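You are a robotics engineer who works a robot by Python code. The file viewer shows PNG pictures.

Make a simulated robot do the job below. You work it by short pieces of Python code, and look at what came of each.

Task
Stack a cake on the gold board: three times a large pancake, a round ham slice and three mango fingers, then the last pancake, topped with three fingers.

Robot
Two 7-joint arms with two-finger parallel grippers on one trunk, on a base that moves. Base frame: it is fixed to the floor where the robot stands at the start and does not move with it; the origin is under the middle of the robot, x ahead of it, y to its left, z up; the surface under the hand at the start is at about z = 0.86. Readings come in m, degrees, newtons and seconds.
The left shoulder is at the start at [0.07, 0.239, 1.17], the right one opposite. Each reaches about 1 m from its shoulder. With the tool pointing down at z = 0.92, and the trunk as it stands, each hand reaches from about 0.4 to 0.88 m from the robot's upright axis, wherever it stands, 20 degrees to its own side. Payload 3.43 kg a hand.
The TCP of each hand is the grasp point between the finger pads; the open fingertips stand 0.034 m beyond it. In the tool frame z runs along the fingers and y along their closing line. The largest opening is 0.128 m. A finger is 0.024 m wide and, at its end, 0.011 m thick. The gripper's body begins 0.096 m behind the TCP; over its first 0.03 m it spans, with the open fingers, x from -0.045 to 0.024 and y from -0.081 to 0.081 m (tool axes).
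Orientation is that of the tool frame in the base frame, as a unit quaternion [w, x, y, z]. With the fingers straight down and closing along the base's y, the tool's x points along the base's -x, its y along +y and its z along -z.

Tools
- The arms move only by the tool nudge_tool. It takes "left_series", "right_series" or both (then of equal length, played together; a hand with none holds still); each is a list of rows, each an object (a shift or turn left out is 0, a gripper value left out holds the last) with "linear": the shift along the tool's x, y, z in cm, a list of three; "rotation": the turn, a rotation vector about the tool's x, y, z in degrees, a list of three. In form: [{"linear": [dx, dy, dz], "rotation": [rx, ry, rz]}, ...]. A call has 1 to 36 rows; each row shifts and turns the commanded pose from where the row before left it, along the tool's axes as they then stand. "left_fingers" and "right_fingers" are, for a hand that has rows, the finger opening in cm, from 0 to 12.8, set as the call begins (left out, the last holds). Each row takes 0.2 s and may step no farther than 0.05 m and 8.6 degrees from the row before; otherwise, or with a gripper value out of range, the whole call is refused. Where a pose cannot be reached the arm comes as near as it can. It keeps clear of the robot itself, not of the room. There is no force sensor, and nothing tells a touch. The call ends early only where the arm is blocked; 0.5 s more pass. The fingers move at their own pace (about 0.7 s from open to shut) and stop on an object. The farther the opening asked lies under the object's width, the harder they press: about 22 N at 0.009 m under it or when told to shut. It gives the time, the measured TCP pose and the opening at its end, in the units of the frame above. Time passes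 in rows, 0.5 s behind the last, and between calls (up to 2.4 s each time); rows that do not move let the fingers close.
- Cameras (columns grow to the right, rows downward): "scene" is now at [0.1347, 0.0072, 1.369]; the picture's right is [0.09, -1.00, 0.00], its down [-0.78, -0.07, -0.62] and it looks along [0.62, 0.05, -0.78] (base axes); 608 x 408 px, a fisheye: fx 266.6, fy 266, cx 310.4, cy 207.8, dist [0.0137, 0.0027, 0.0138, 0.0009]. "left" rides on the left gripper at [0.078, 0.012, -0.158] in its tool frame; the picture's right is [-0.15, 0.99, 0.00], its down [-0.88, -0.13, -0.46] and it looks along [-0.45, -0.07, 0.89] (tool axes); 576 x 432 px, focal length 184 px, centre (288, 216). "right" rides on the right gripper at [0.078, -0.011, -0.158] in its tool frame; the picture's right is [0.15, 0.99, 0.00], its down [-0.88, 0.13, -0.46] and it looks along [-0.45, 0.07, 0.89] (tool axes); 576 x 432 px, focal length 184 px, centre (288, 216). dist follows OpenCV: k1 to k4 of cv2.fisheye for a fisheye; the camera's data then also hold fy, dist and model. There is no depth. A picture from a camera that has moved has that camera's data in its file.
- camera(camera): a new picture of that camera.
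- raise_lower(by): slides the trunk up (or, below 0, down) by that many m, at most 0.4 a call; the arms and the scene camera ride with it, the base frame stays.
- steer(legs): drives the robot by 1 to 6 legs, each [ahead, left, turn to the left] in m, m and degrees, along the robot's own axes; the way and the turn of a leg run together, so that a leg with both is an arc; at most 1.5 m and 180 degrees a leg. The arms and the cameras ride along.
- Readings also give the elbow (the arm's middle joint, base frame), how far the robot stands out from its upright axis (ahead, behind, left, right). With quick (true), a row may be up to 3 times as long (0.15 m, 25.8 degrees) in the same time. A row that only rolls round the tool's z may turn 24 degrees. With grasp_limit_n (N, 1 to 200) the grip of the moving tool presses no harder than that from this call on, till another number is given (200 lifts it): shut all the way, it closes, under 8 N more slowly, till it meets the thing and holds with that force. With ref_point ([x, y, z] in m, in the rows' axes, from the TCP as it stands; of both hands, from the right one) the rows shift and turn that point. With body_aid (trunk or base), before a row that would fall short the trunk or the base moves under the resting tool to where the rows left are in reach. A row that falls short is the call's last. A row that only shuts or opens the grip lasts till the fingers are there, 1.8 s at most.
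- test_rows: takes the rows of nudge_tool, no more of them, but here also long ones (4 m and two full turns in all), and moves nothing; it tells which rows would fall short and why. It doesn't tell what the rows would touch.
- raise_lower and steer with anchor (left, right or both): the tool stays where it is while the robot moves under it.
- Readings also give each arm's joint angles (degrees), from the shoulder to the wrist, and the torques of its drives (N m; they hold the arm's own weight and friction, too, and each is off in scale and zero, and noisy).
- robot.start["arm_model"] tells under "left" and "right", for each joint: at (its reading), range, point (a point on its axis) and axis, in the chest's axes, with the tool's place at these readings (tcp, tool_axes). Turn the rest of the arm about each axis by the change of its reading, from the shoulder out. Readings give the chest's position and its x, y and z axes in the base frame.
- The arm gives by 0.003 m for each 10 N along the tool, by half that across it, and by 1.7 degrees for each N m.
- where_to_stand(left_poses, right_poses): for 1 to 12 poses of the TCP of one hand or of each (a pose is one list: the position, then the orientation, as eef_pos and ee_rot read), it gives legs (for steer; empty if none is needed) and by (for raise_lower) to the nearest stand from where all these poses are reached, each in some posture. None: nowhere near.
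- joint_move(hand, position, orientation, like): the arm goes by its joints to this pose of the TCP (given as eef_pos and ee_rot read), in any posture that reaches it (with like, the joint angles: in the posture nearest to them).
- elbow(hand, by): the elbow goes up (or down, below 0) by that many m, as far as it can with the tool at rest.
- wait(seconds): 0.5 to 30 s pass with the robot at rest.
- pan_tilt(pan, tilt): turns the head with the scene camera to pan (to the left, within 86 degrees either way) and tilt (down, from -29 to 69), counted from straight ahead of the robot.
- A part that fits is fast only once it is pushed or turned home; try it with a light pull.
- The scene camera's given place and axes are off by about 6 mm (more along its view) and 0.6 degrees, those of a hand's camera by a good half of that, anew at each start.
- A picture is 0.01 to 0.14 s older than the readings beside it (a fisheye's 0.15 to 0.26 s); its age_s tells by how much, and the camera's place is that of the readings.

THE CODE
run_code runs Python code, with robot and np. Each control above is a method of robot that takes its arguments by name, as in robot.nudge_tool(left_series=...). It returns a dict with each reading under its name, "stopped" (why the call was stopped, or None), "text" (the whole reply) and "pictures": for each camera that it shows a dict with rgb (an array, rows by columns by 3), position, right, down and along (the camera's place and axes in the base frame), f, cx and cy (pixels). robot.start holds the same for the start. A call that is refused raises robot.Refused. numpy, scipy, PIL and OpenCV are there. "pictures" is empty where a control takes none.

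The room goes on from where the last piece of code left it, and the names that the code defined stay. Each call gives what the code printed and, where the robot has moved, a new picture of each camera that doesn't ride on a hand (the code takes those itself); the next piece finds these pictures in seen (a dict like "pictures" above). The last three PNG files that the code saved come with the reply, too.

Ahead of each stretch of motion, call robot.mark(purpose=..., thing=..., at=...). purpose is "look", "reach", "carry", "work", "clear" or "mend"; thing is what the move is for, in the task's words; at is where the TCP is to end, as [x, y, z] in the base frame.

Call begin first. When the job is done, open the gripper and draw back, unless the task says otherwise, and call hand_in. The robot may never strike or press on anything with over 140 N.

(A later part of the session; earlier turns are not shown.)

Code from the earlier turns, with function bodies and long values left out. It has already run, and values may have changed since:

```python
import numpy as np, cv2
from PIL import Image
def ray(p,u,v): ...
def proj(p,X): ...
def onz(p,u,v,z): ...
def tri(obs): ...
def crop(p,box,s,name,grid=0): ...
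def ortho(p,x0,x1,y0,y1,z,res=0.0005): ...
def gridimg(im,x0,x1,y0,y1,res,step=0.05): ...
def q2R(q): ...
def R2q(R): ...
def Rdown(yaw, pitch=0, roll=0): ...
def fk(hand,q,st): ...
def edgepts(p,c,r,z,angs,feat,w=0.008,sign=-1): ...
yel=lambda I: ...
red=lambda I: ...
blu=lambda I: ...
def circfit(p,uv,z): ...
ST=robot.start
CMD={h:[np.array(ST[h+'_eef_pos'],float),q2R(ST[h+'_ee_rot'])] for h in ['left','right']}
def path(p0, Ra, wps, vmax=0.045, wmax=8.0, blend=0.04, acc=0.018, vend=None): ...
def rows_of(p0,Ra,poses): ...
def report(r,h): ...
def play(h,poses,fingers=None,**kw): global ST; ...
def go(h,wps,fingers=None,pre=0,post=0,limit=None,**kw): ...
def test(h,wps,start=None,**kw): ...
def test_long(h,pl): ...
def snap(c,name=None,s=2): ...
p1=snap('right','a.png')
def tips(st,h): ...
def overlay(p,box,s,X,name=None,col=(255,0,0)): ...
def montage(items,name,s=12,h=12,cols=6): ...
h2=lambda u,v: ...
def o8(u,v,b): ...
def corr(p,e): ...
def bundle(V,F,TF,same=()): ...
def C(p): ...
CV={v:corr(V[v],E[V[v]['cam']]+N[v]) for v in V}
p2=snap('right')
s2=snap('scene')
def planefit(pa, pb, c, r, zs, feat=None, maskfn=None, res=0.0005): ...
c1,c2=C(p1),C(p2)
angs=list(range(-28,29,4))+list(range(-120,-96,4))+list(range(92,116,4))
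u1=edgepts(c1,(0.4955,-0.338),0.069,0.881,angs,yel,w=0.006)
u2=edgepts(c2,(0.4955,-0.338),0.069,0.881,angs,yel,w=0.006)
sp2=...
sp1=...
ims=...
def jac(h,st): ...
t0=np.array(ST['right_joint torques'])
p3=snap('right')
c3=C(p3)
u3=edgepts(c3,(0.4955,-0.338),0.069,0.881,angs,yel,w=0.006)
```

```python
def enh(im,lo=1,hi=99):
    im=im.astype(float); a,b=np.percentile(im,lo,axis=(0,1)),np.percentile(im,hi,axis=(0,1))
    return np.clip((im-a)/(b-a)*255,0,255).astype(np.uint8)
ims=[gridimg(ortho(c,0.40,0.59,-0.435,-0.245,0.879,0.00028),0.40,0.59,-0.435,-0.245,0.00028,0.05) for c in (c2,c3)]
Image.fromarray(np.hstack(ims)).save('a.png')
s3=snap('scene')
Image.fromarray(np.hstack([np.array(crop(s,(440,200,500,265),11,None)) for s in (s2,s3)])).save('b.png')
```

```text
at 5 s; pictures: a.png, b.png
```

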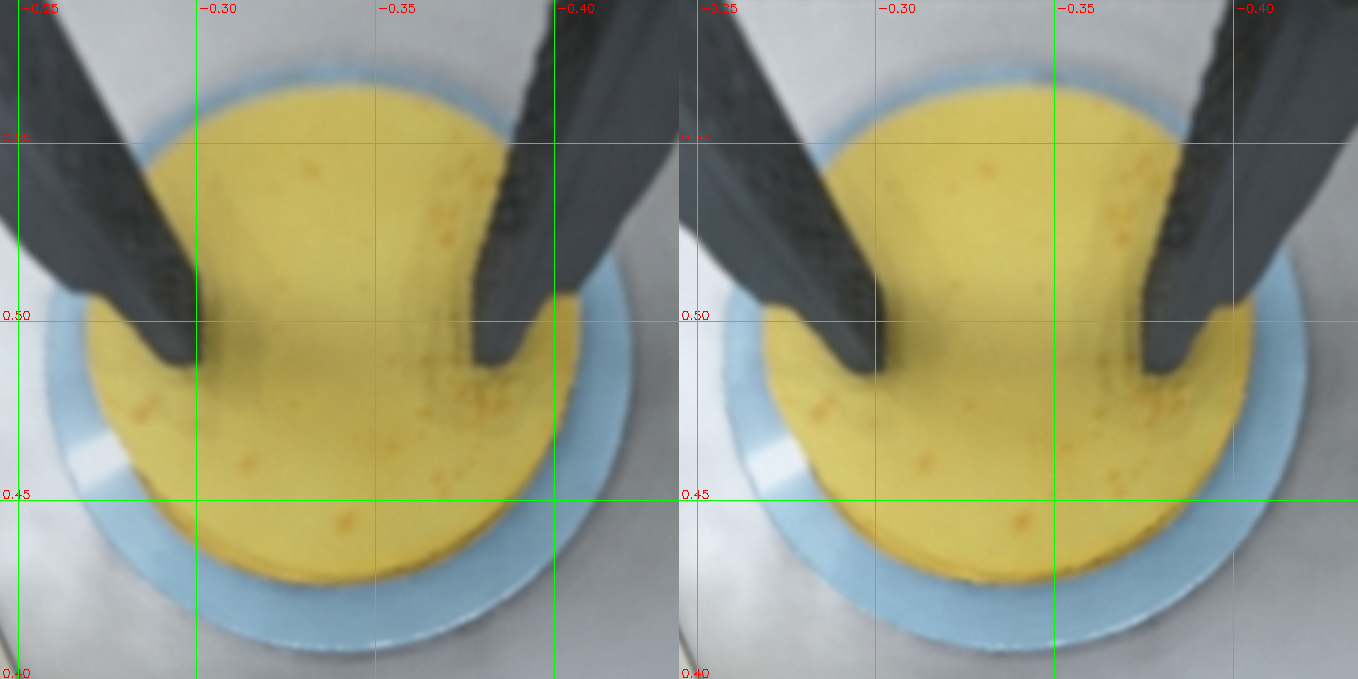

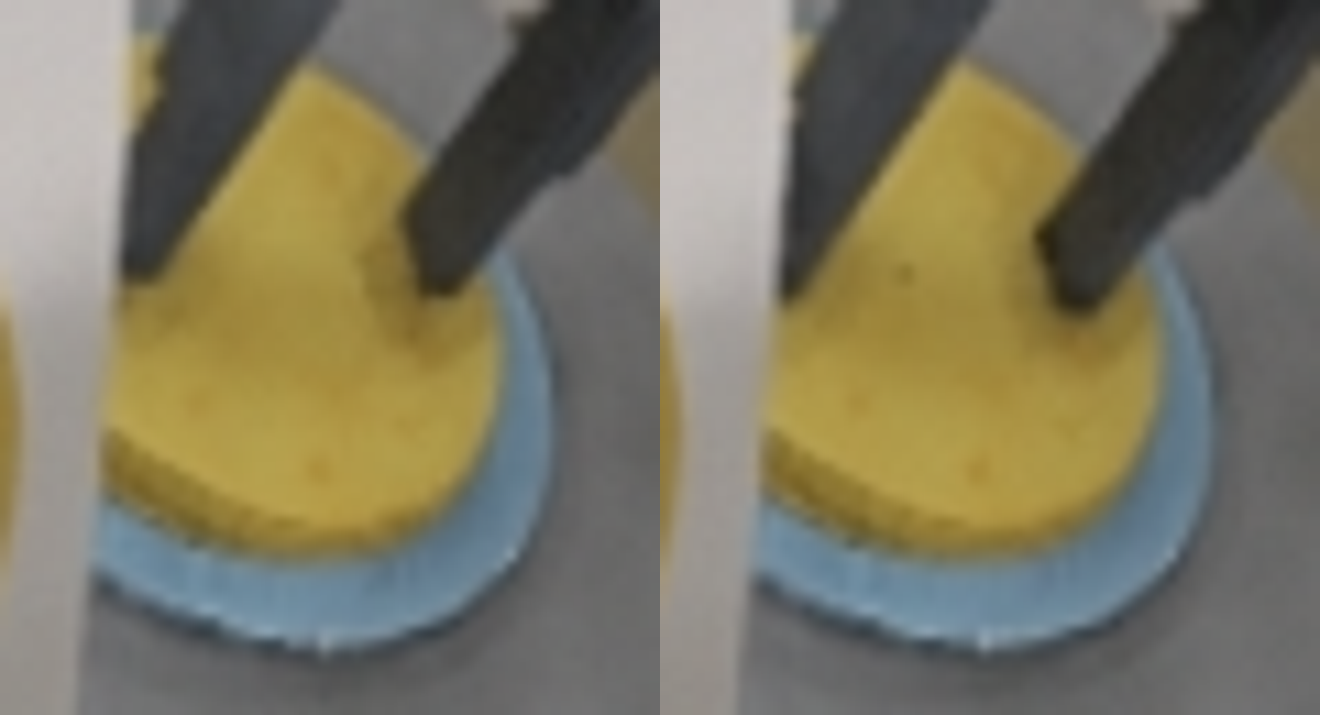

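```python
def step(h,d,n=2):
    t0=np.array(ST[h+'_joint torques']);p,R=CMD[h]
    r=play(h,[(p+np.array(d)*(i+1)/n,R) for i in range(n)])
    print('dtau',np.array(ST[h+'_joint torques'])-t0,'Jz',jac(h,ST)[2])
step('right',[0,0,-0.0025])
p4=snap('right'); c4=C(p4)
u4=edgepts(c4,(0.4955,-0.338),0.069,0.881,angs,yel,w=0.006)
print(circfit(c4,u4,0.88))
ims=[gridimg(ortho(c,0.40,0.59,-0.435,-0.245,0.879,0.00028),0.40,0.59,-0.435,-0.245,0.00028,0.05) for c in (c3,c4)]
Image.fromarray(np.hstack(ims)).save('a.png')
s4=snap('scene')
Image.fromarray(np.hstack([np.array(crop(s,(440,200,500,265),11,None)) for s in (s3,s4)])).save('b.png')
```

```text
right t 5.6 stop None pos [ 0.4956 -0.3385  0.9122] err mm [-0.9  1.   3.2] rot err [ 0.11 -0.23  0.  ] grip 0.0693
   q [89.6, 63.8, -92.6, 122.4, -92.0, 87.4, -121.3] tau [17.45, -0.66, 3.96, 1.99, 0.19, -0.16, 0.11] elbow [0.2891, -0.6079, 1.1645] chest [0.0025, -0.0003, 1.1664]
dtau [-1.58 -0.8  -1.85  0.05  0.    0.03  0.09] Jz [ 0.4227  0.0005  0.3354  0.0087 -0.0011 -0.001   0.    ]
(array([ 0.4975, -0.3376,  0.0682]), np.float64(0.0006842183191282628))
at 6 s; pictures: scene, a.png, b.png
```

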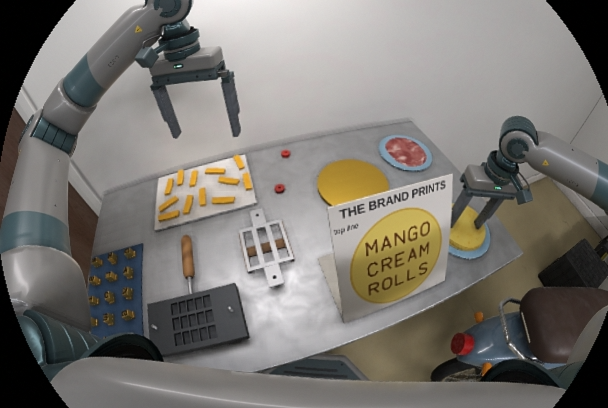

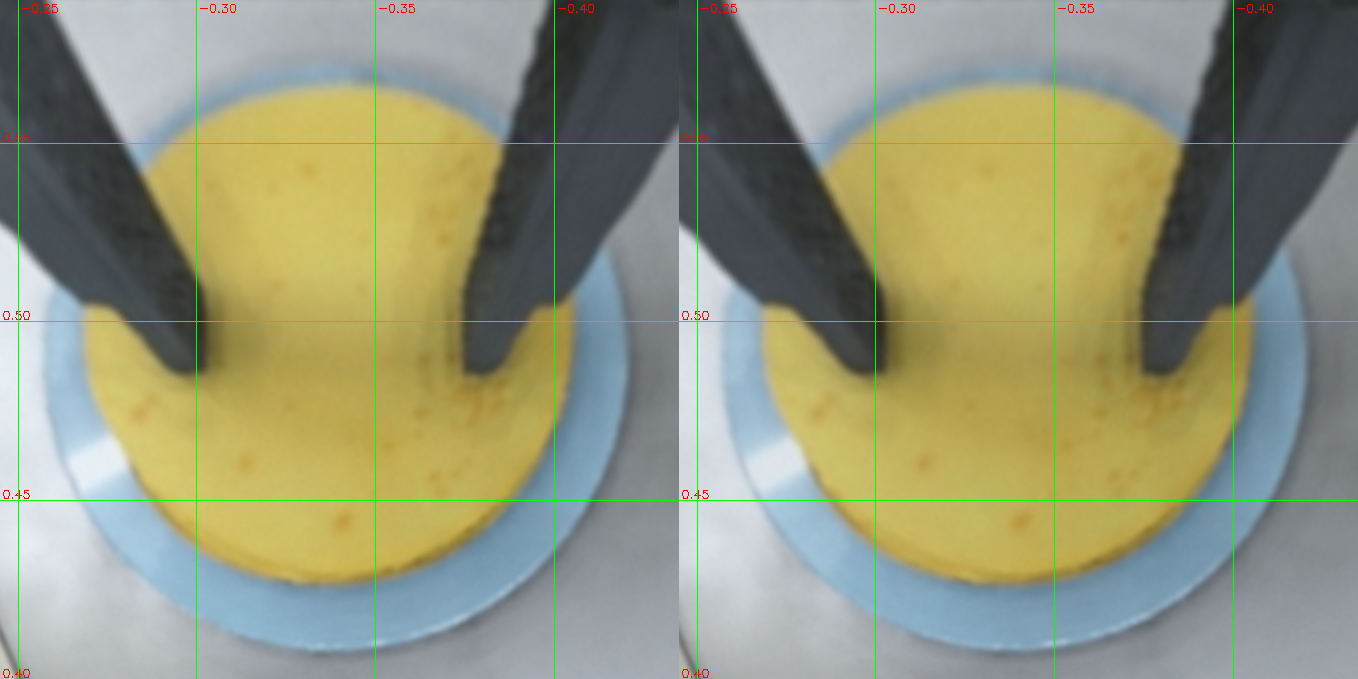

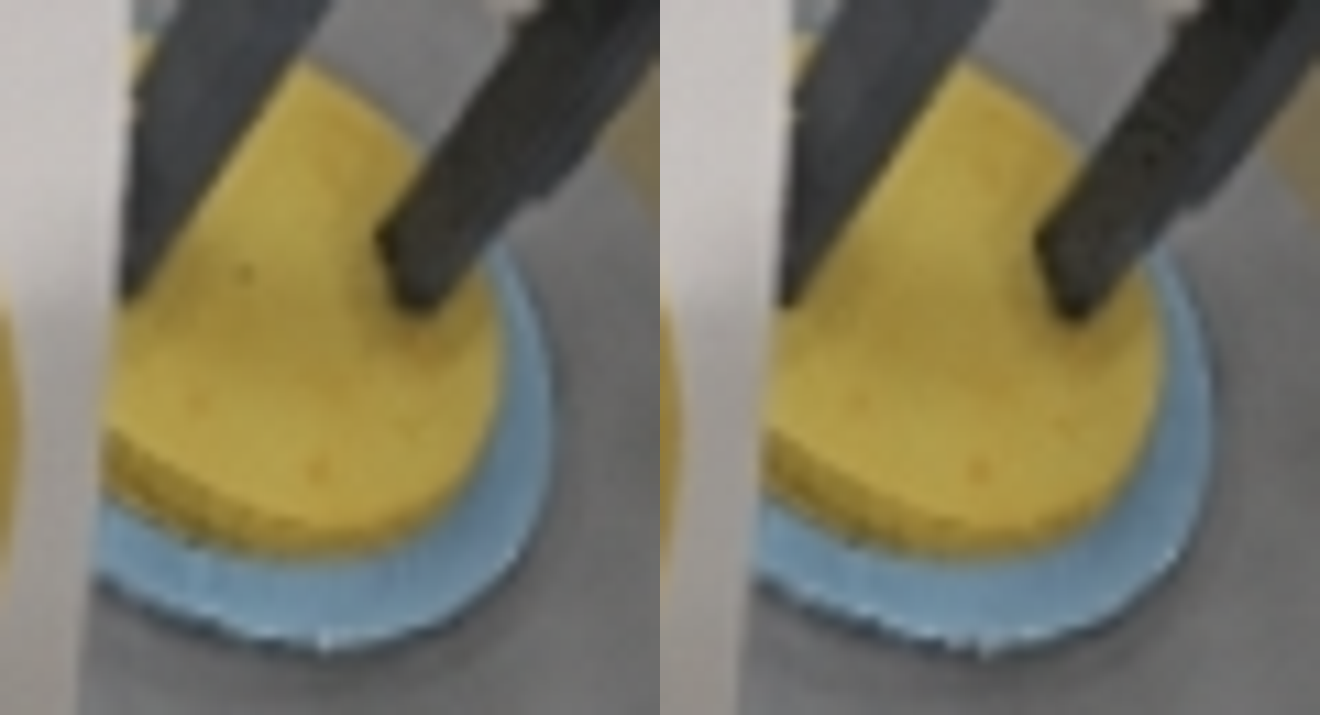

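```python
robot.mark(purpose='reach',thing='large pancake',at=[0.496,-0.339,0.912])
r=go('right',[],fingers=4.5,pre=1,limit=12)
p5=snap('right'); crop(p5,(195,110,375,270),6,'a.png')
s5=snap('scene'); crop(s5,(430,180,510,270),10,'b.png')
```

```text
right t 7.2 stop None pos [ 0.4953 -0.3394  0.9108] err mm [-1.2  0.1  1.8] rot err [ 0.   -0.23  0.  ] grip 0.0449
   q [89.5, 63.7, -92.5, 122.3, -92.0, 87.4, -121.3] tau [17.43, 0.3, 4.62, 2.13, 0.28, -0.17, 0.08] elbow [0.2891, -0.6079, 1.1645] chest [0.0025, -0.0003, 1.1663]
at 7 s; pictures: scene, a.png, b.png
```

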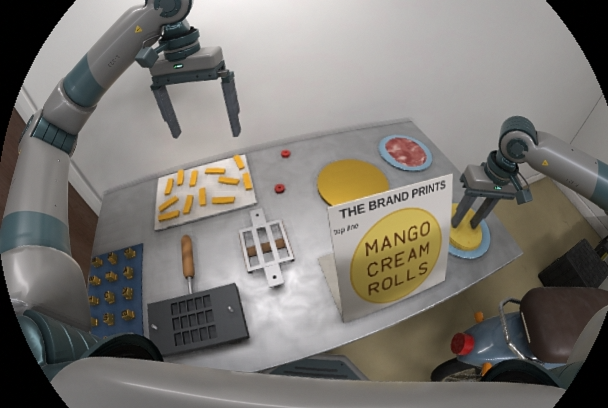

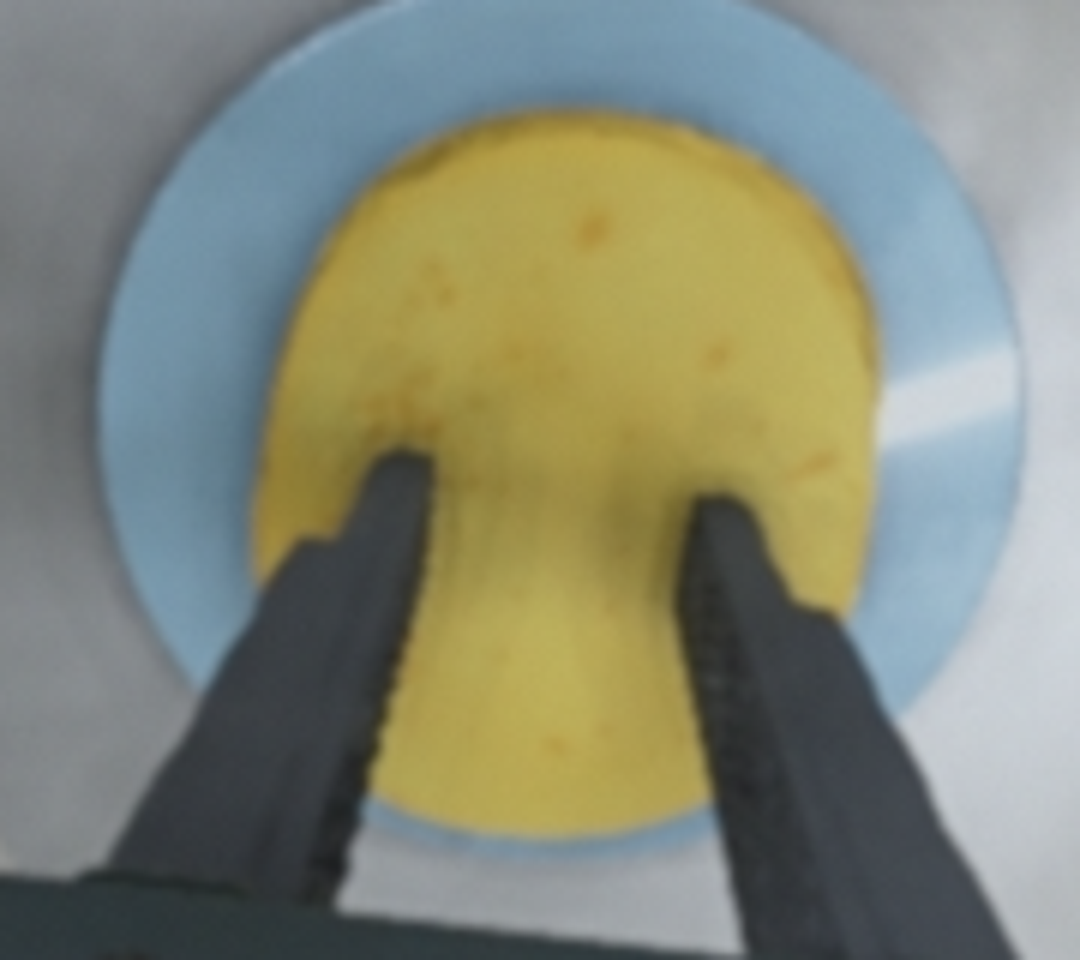

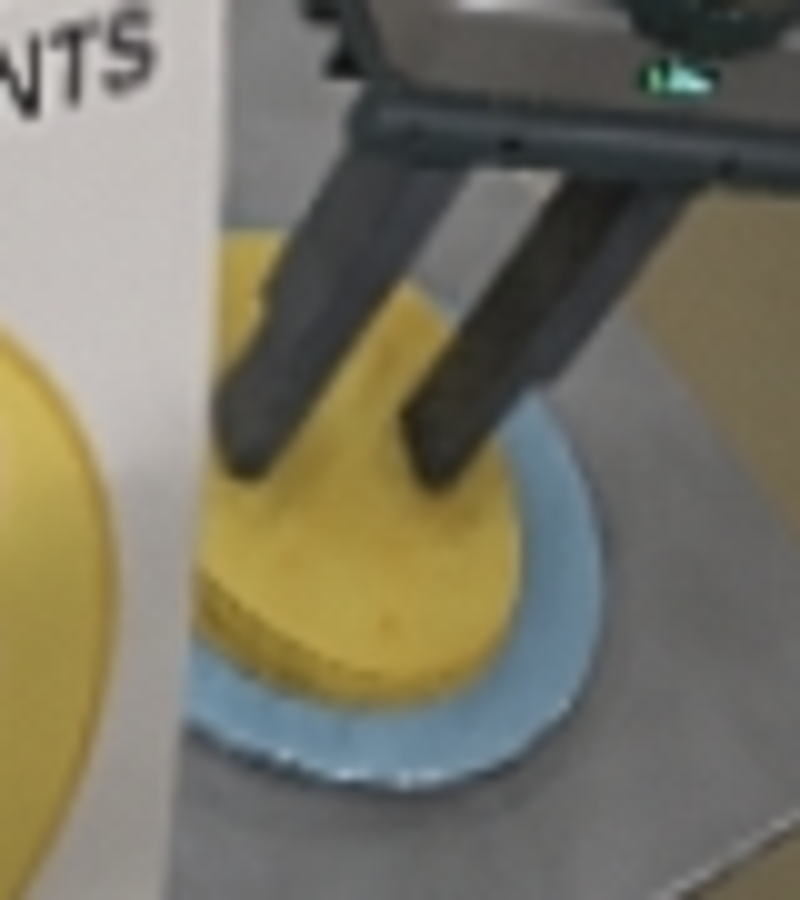

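```python
robot.mark(purpose='mend',thing='large pancake',at=[0.496,-0.339,0.912])
step('right',[0,0,0.0012],n=2)
p6=snap('right'); crop(p6,(195,110,375,270),6,'a.png')
s6=snap('scene'); crop(s6,(430,180,510,270),10,'b.png')
```

```text
right t 8.0 stop None pos [ 0.4954 -0.3396  0.911 ] err mm [-1.1 -0.1  0.8] rot err [ 0.11 -0.23  0.  ] grip 0.0452
   q [89.5, 63.7, -92.5, 122.3, -92.0, 87.4, -121.4] tau [19.06, -0.09, 4.98, 2.25, 0.45, -0.14, 0.14] elbow [0.2891, -0.6079, 1.1645] chest [0.0026, -0.0005, 1.1663]
dtau [ 1.63 -0.39  0.36  0.12  0.17  0.03  0.06] Jz [ 0.4233  0.0006  0.3357  0.0089 -0.0009 -0.0011  0.    ]
at 8 s; pictures: scene, a.png, b.png
```

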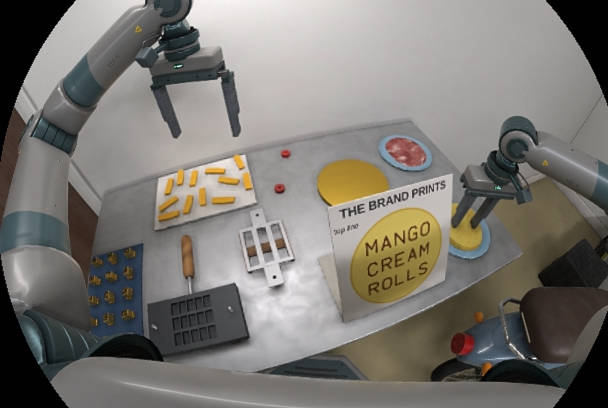

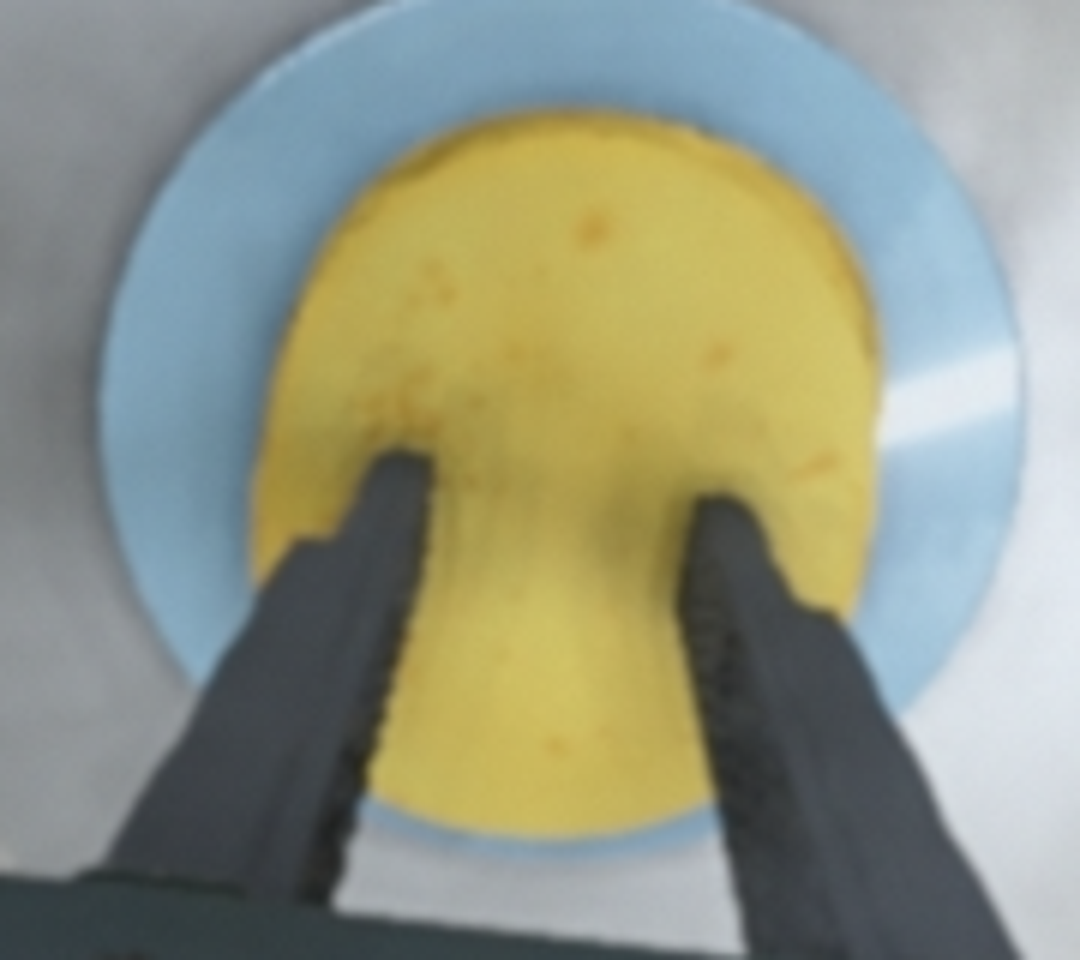

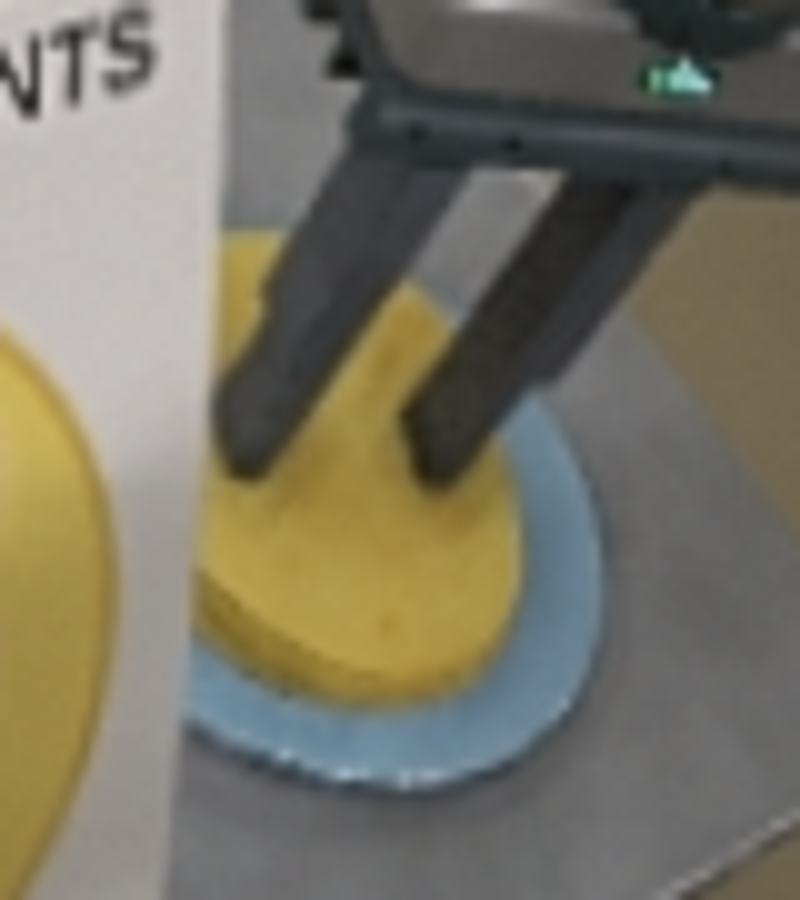

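```python
step('right',[0,0,0.0011],n=2)
p7=snap('right'); crop(p7,(195,110,375,270),6,'a.png')
s7=snap('scene'); crop(s7,(430,180,510,270),10,'b.png')
```

```text
right t 8.6 stop None pos [ 0.4953 -0.3397  0.911 ] err mm [-1.2 -0.2 -0.3] rot err [ 0.11 -0.23  0.  ] grip 0.0451
   q [89.5, 63.7, -92.5, 122.3, -92.0, 87.5, -121.4] tau [18.86, -1.18, 5.57, 2.73, 0.49, -0.09, 0.22] elbow [0.2891, -0.6079, 1.1645] chest [0.0026, -0.0005, 1.1663]
dtau [-0.2  -1.09  0.59  0.48  0.04  0.05  0.08] Jz [ 0.4231  0.0006  0.3353  0.0089 -0.0009 -0.0007  0.    ]
at 9 s; pictures: scene, a.png, b.png
```

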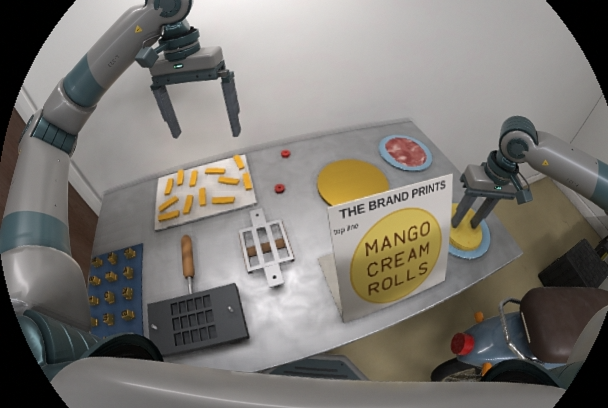

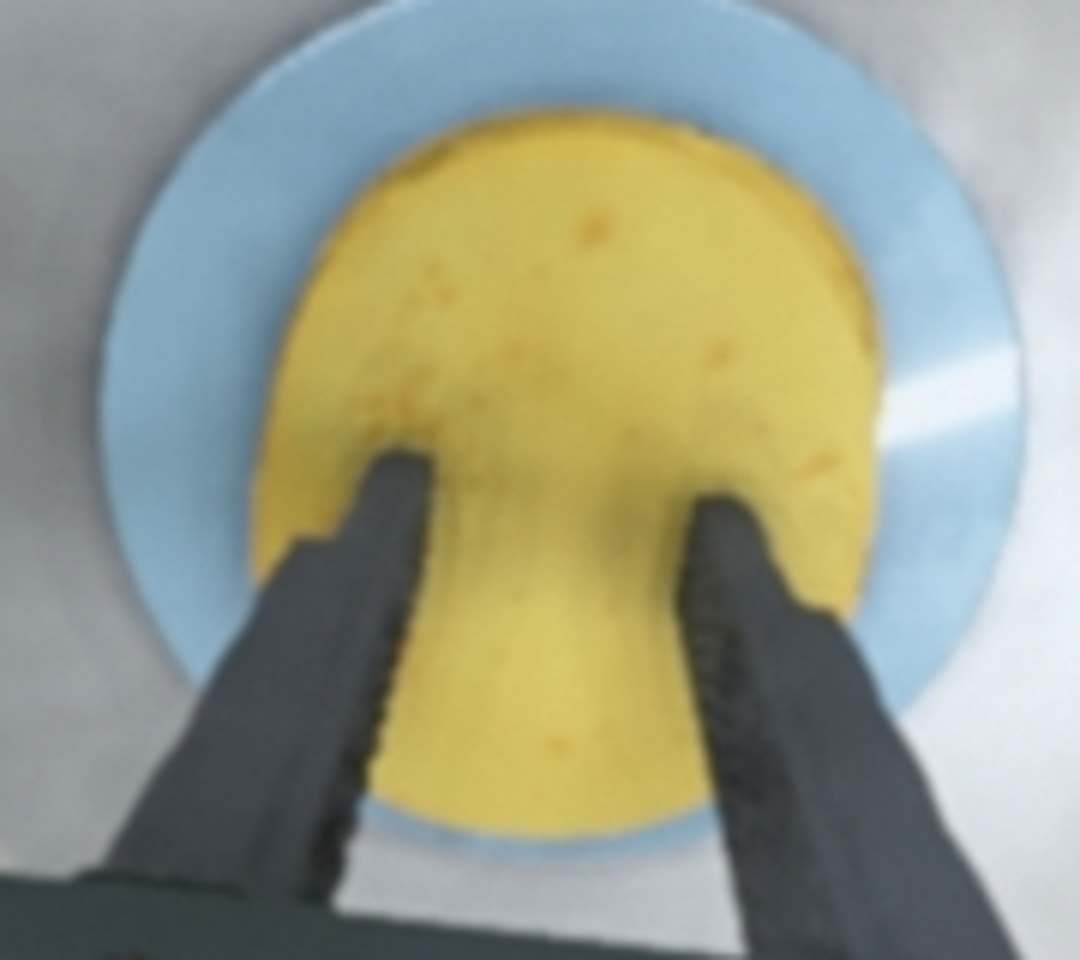

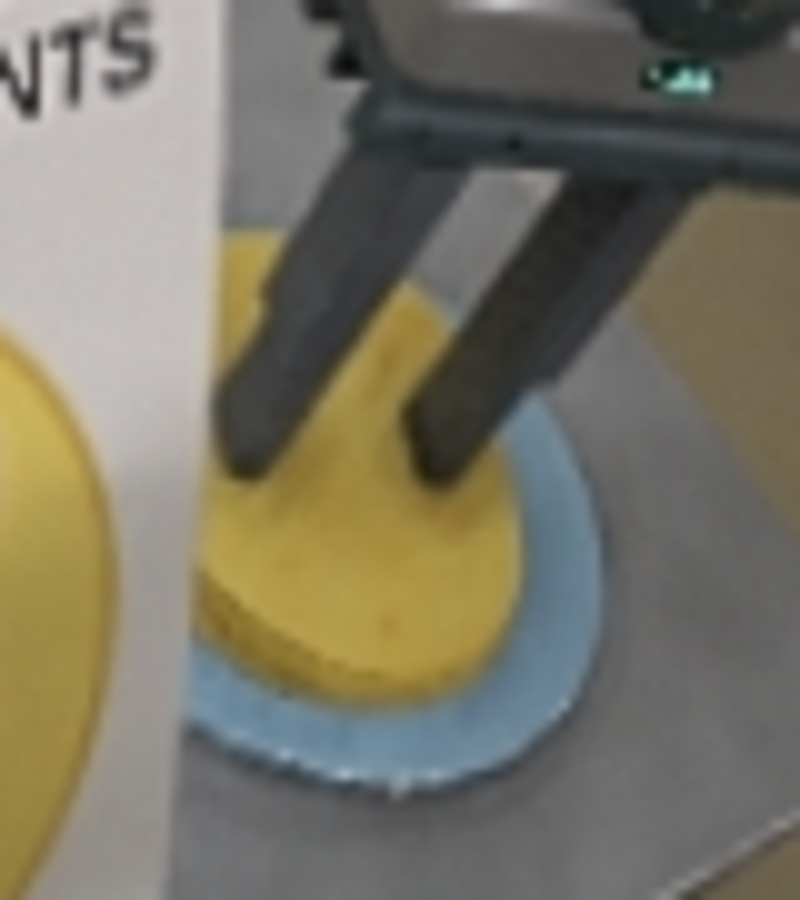

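```python
step('right',[0,0,0.0013],n=2)
p8=snap('right'); crop(p8,(195,110,375,270),6,'a.png')
s8=snap('scene'); crop(s8,(430,180,510,270),10,'b.png')
```

```text
right t 9.4 stop None pos [ 0.4959 -0.339   0.9135] err mm [-0.6  0.5  0.9] rot err [ 0.11 -0.23  0.  ] grip 0.0446
   q [89.6, 63.7, -92.4, 122.4, -91.8, 87.6, -121.3] tau [20.4, 0.13, 6.14, 2.85, 0.39, -0.09, 0.06] elbow [0.2891, -0.6079, 1.1645] chest [0.0029, -0.0007, 1.1663]
dtau [ 1.54  1.31  0.57  0.12 -0.1   0.   -0.16] Jz [ 0.4224  0.0004  0.3351  0.0084 -0.0006 -0.0009  0.    ]
at 9 s; pictures: scene, a.png, b.png
```

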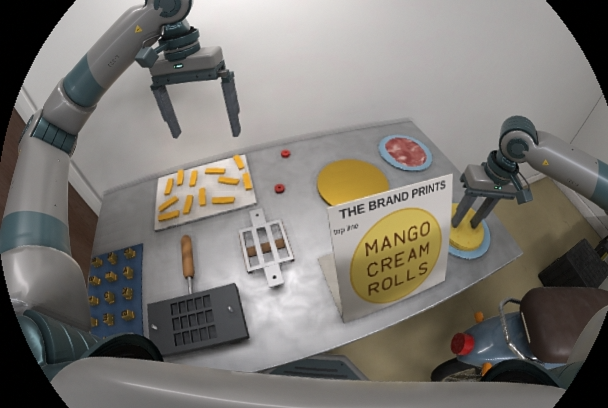

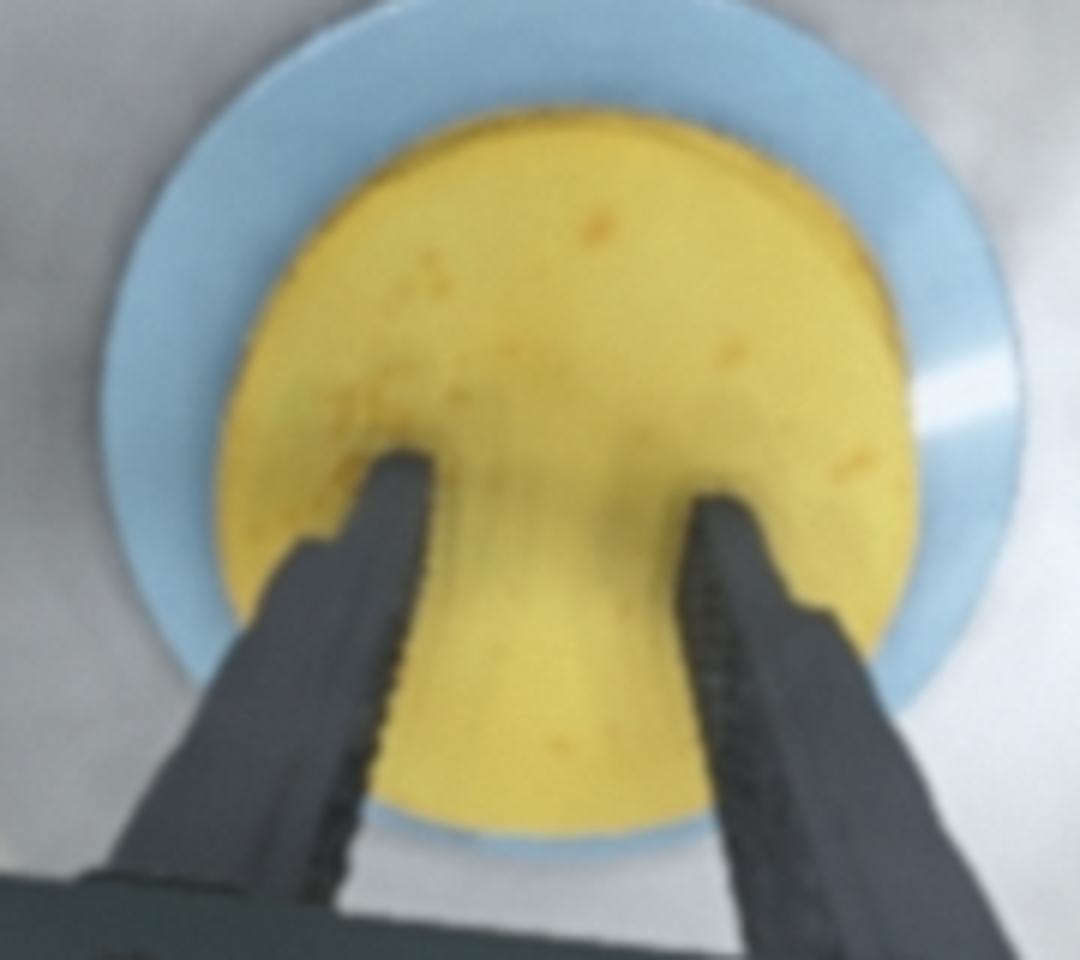

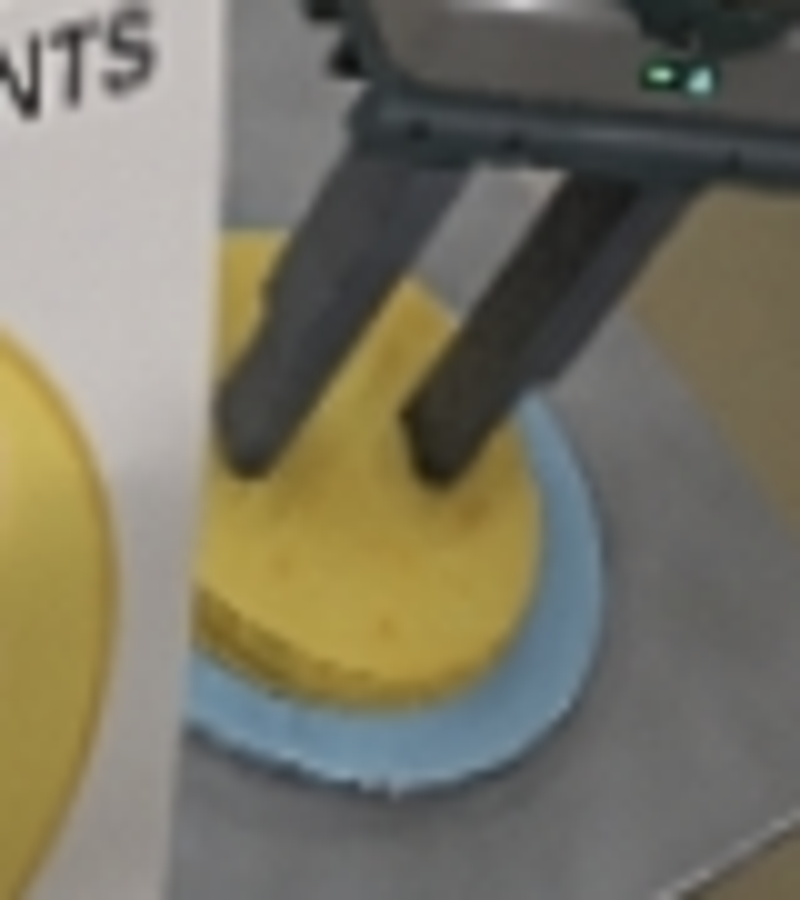

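```python
robot.mark(purpose='reach',thing='large pancake',at=[0.496,-0.339,0.912])
step('right',[0,0,-0.0024],n=2)
r=go('right',[],fingers=2.0,pre=1,limit=8)
p9=snap('right'); crop(p9,(195,110,375,270),6,'a.png')
s9=snap('scene'); crop(s9,(430,180,510,270),10,'b.png')
```

```text
right t 9.9 stop None pos [ 0.4966 -0.3389  0.9104] err mm [0.1 0.6 0.2] rot err [ 0.   -0.23  0.  ] grip 0.0445
   q [89.5, 63.7, -92.4, 122.4, -92.0, 87.5, -121.2] tau [17.59, 0.49, 5.38, 2.4, 0.3, -0.28, -0.02] elbow [0.2891, -0.6079, 1.1645] chest [0.0028, -0.0006, 1.1664]
dtau [-2.81  0.36 -0.76 -0.45 -0.09 -0.19 -0.08] Jz [ 0.4229  0.0006  0.3355  0.0088 -0.0011 -0.0011  0.    ]
right t 12.1 stop None pos [ 0.4966 -0.3391  0.9102] err mm [0.1 0.4 0. ] rot err [ 0.11 -0.11  0.  ] grip 0.0188
   q [89.4, 63.7, -92.3, 122.3, -91.9, 87.5, -121.5] tau [18.62, 0.61, 5.22, 2.89, 0.48, -0.12, 0.13] elbow [0.2891, -0.6079, 1.1645] chest [0.0027, -0.0005, 1.1663]
at 12 s; pictures: scene, a.png, b.png
```

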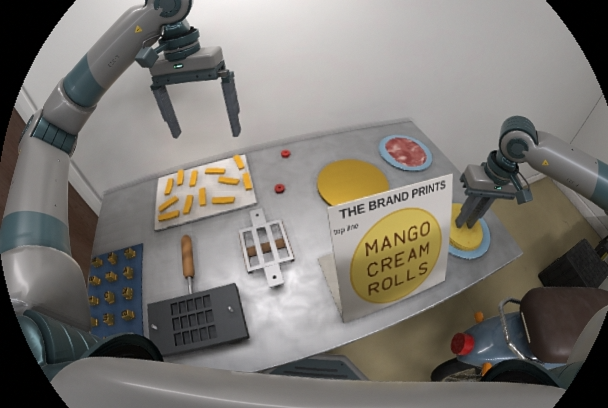

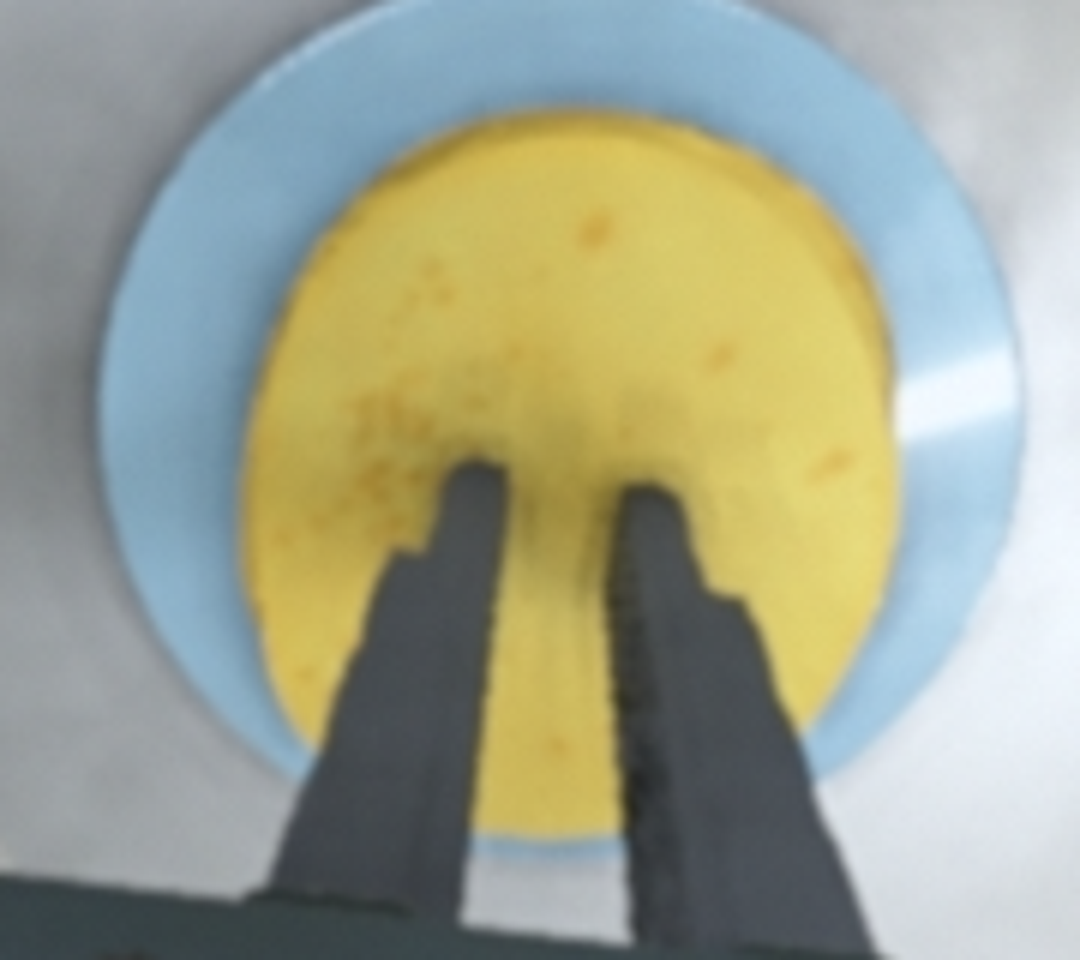

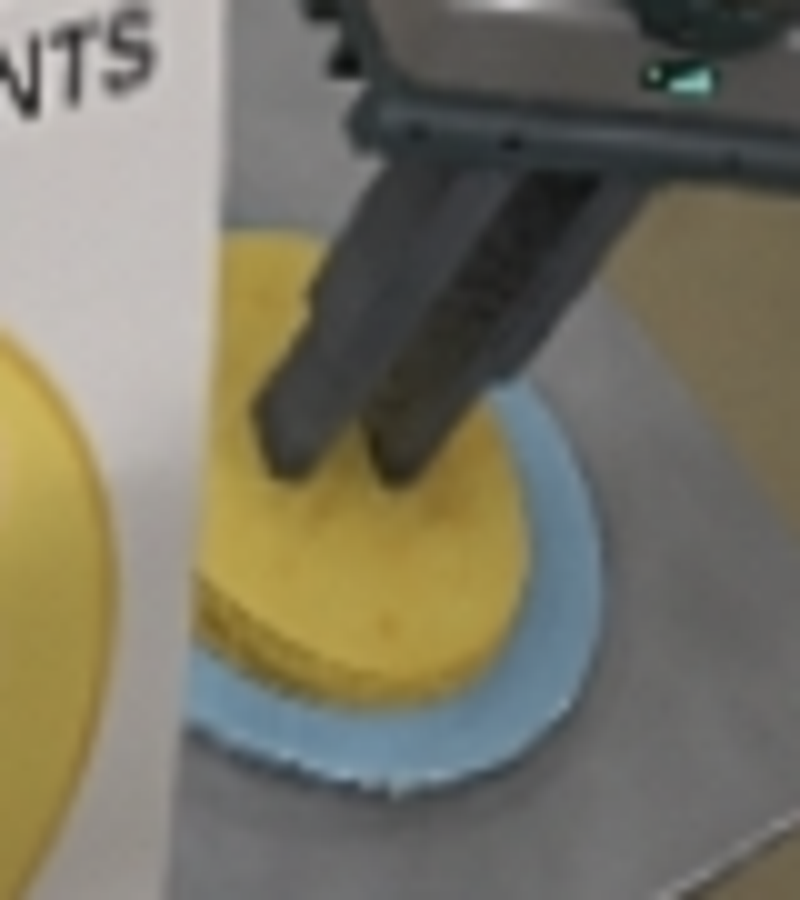

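```python
step('right',[0,0,-0.0013],n=1)
r=go('right',[],fingers=0.0,pre=1,limit=8)
p10=snap('right'); crop(p10,(195,110,375,270),6,'a.png')
s10=snap('scene'); crop(s10,(430,180,510,270),10,'b.png')
```

```text
right t 13.0 stop None pos [ 0.4966 -0.3387  0.9099] err mm [0.1 0.8 1. ] rot err [ 0.11 -0.11  0.  ] grip 0.0201
   q [89.3, 63.6, -92.3, 122.3, -92.0, 87.5, -121.4] tau [18.22, 0.56, 4.27, 2.35, 0.37, -0.33, 0.12] elbow [0.2889, -0.6056, 1.1652] chest [0.0039, 0.0006, 1.1677]
dtau [-0.4  -0.05 -0.95 -0.54 -0.11 -0.21 -0.01] Jz [ 0.4232  0.001   0.3354  0.0093 -0.0007 -0.001   0.    ]
right t 18.2 stop None pos [ 0.4968 -0.3388  0.9099] err mm [0.3 0.7 1. ] rot err [ 0.23 -0.23  0.  ] grip 0.0004
   q [89.3, 63.7, -92.2, 122.2, -92.0, 87.4, -121.5] tau [17.55, -0.3, 4.08, 1.76, 0.27, -0.11, 0.1] elbow [0.2889, -0.6056, 1.1652] chest [0.004, 0.0006, 1.1676]
at 18 s; pictures: scene, a.png, b.png
```

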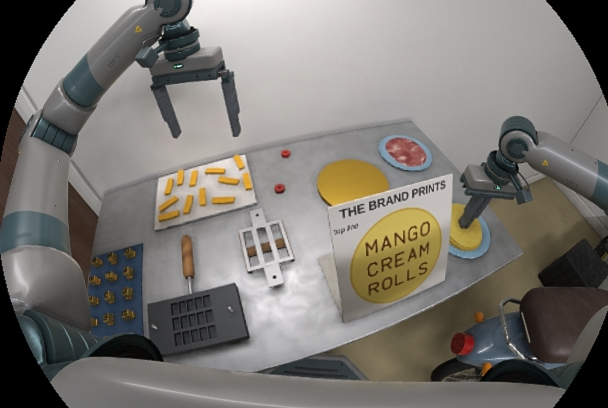

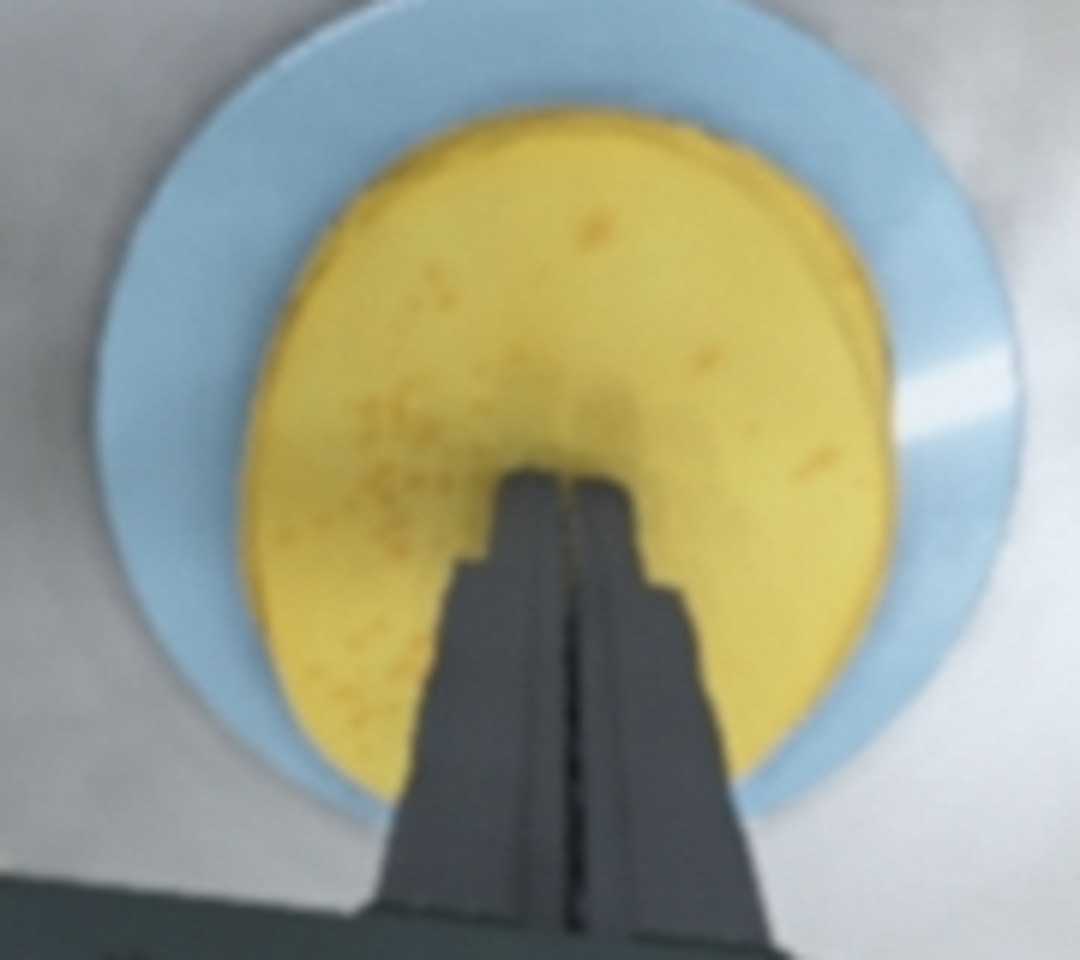

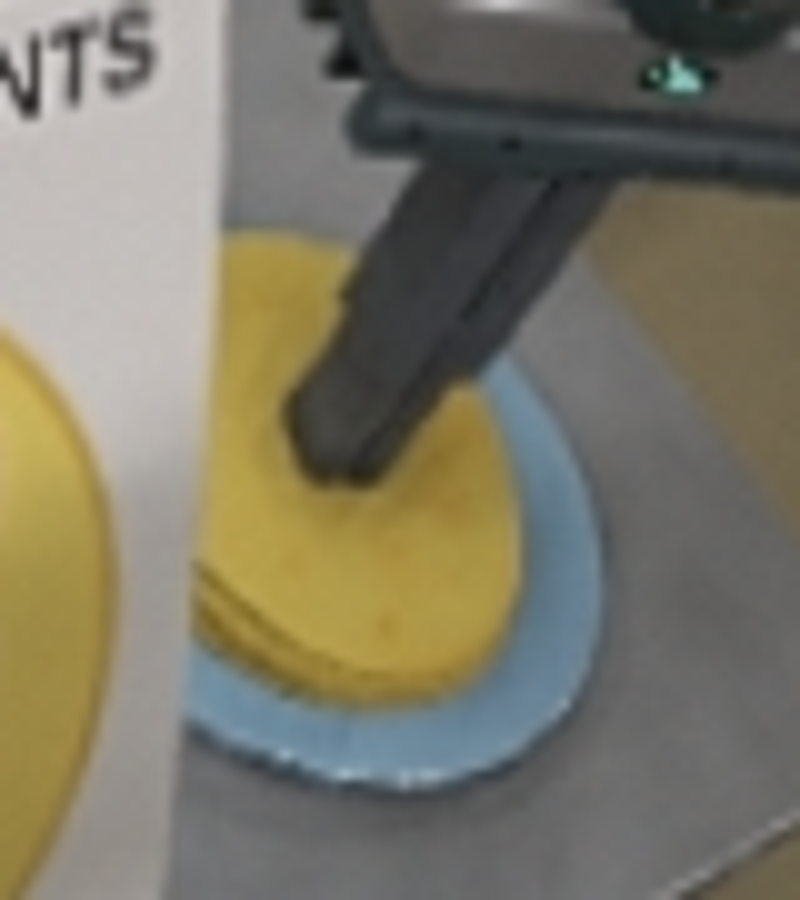

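```python
robot.mark(purpose='carry',thing='large pancake',at=[0.496,-0.339,0.93])
r=go('right',[(CMD['right'][0]+[0,0,0.02],None)],acc=0.003,vmax=0.006)
p11=snap('right'); crop(p11,(195,110,375,270),6,'a.png')
s11=snap('scene'); crop(s11,(430,180,510,270),10,'b.png')
```

```text
right t 19.8 stop None pos [ 0.4961 -0.3388  0.9291] err mm [-0.4  0.7  0.2] rot err [ 0.23 -0.11  0.  ] grip 0.0
   q [90.9, 63.8, -92.0, 122.4, -90.4, 88.5, -121.5] tau [20.1, -0.61, 5.86, 1.94, 0.34, -0.1, 0.04] elbow [0.2874, -0.6098, 1.178] chest [0.0047, -0.0006, 1.1731]
at 20 s; pictures: scene, a.png, b.png
```

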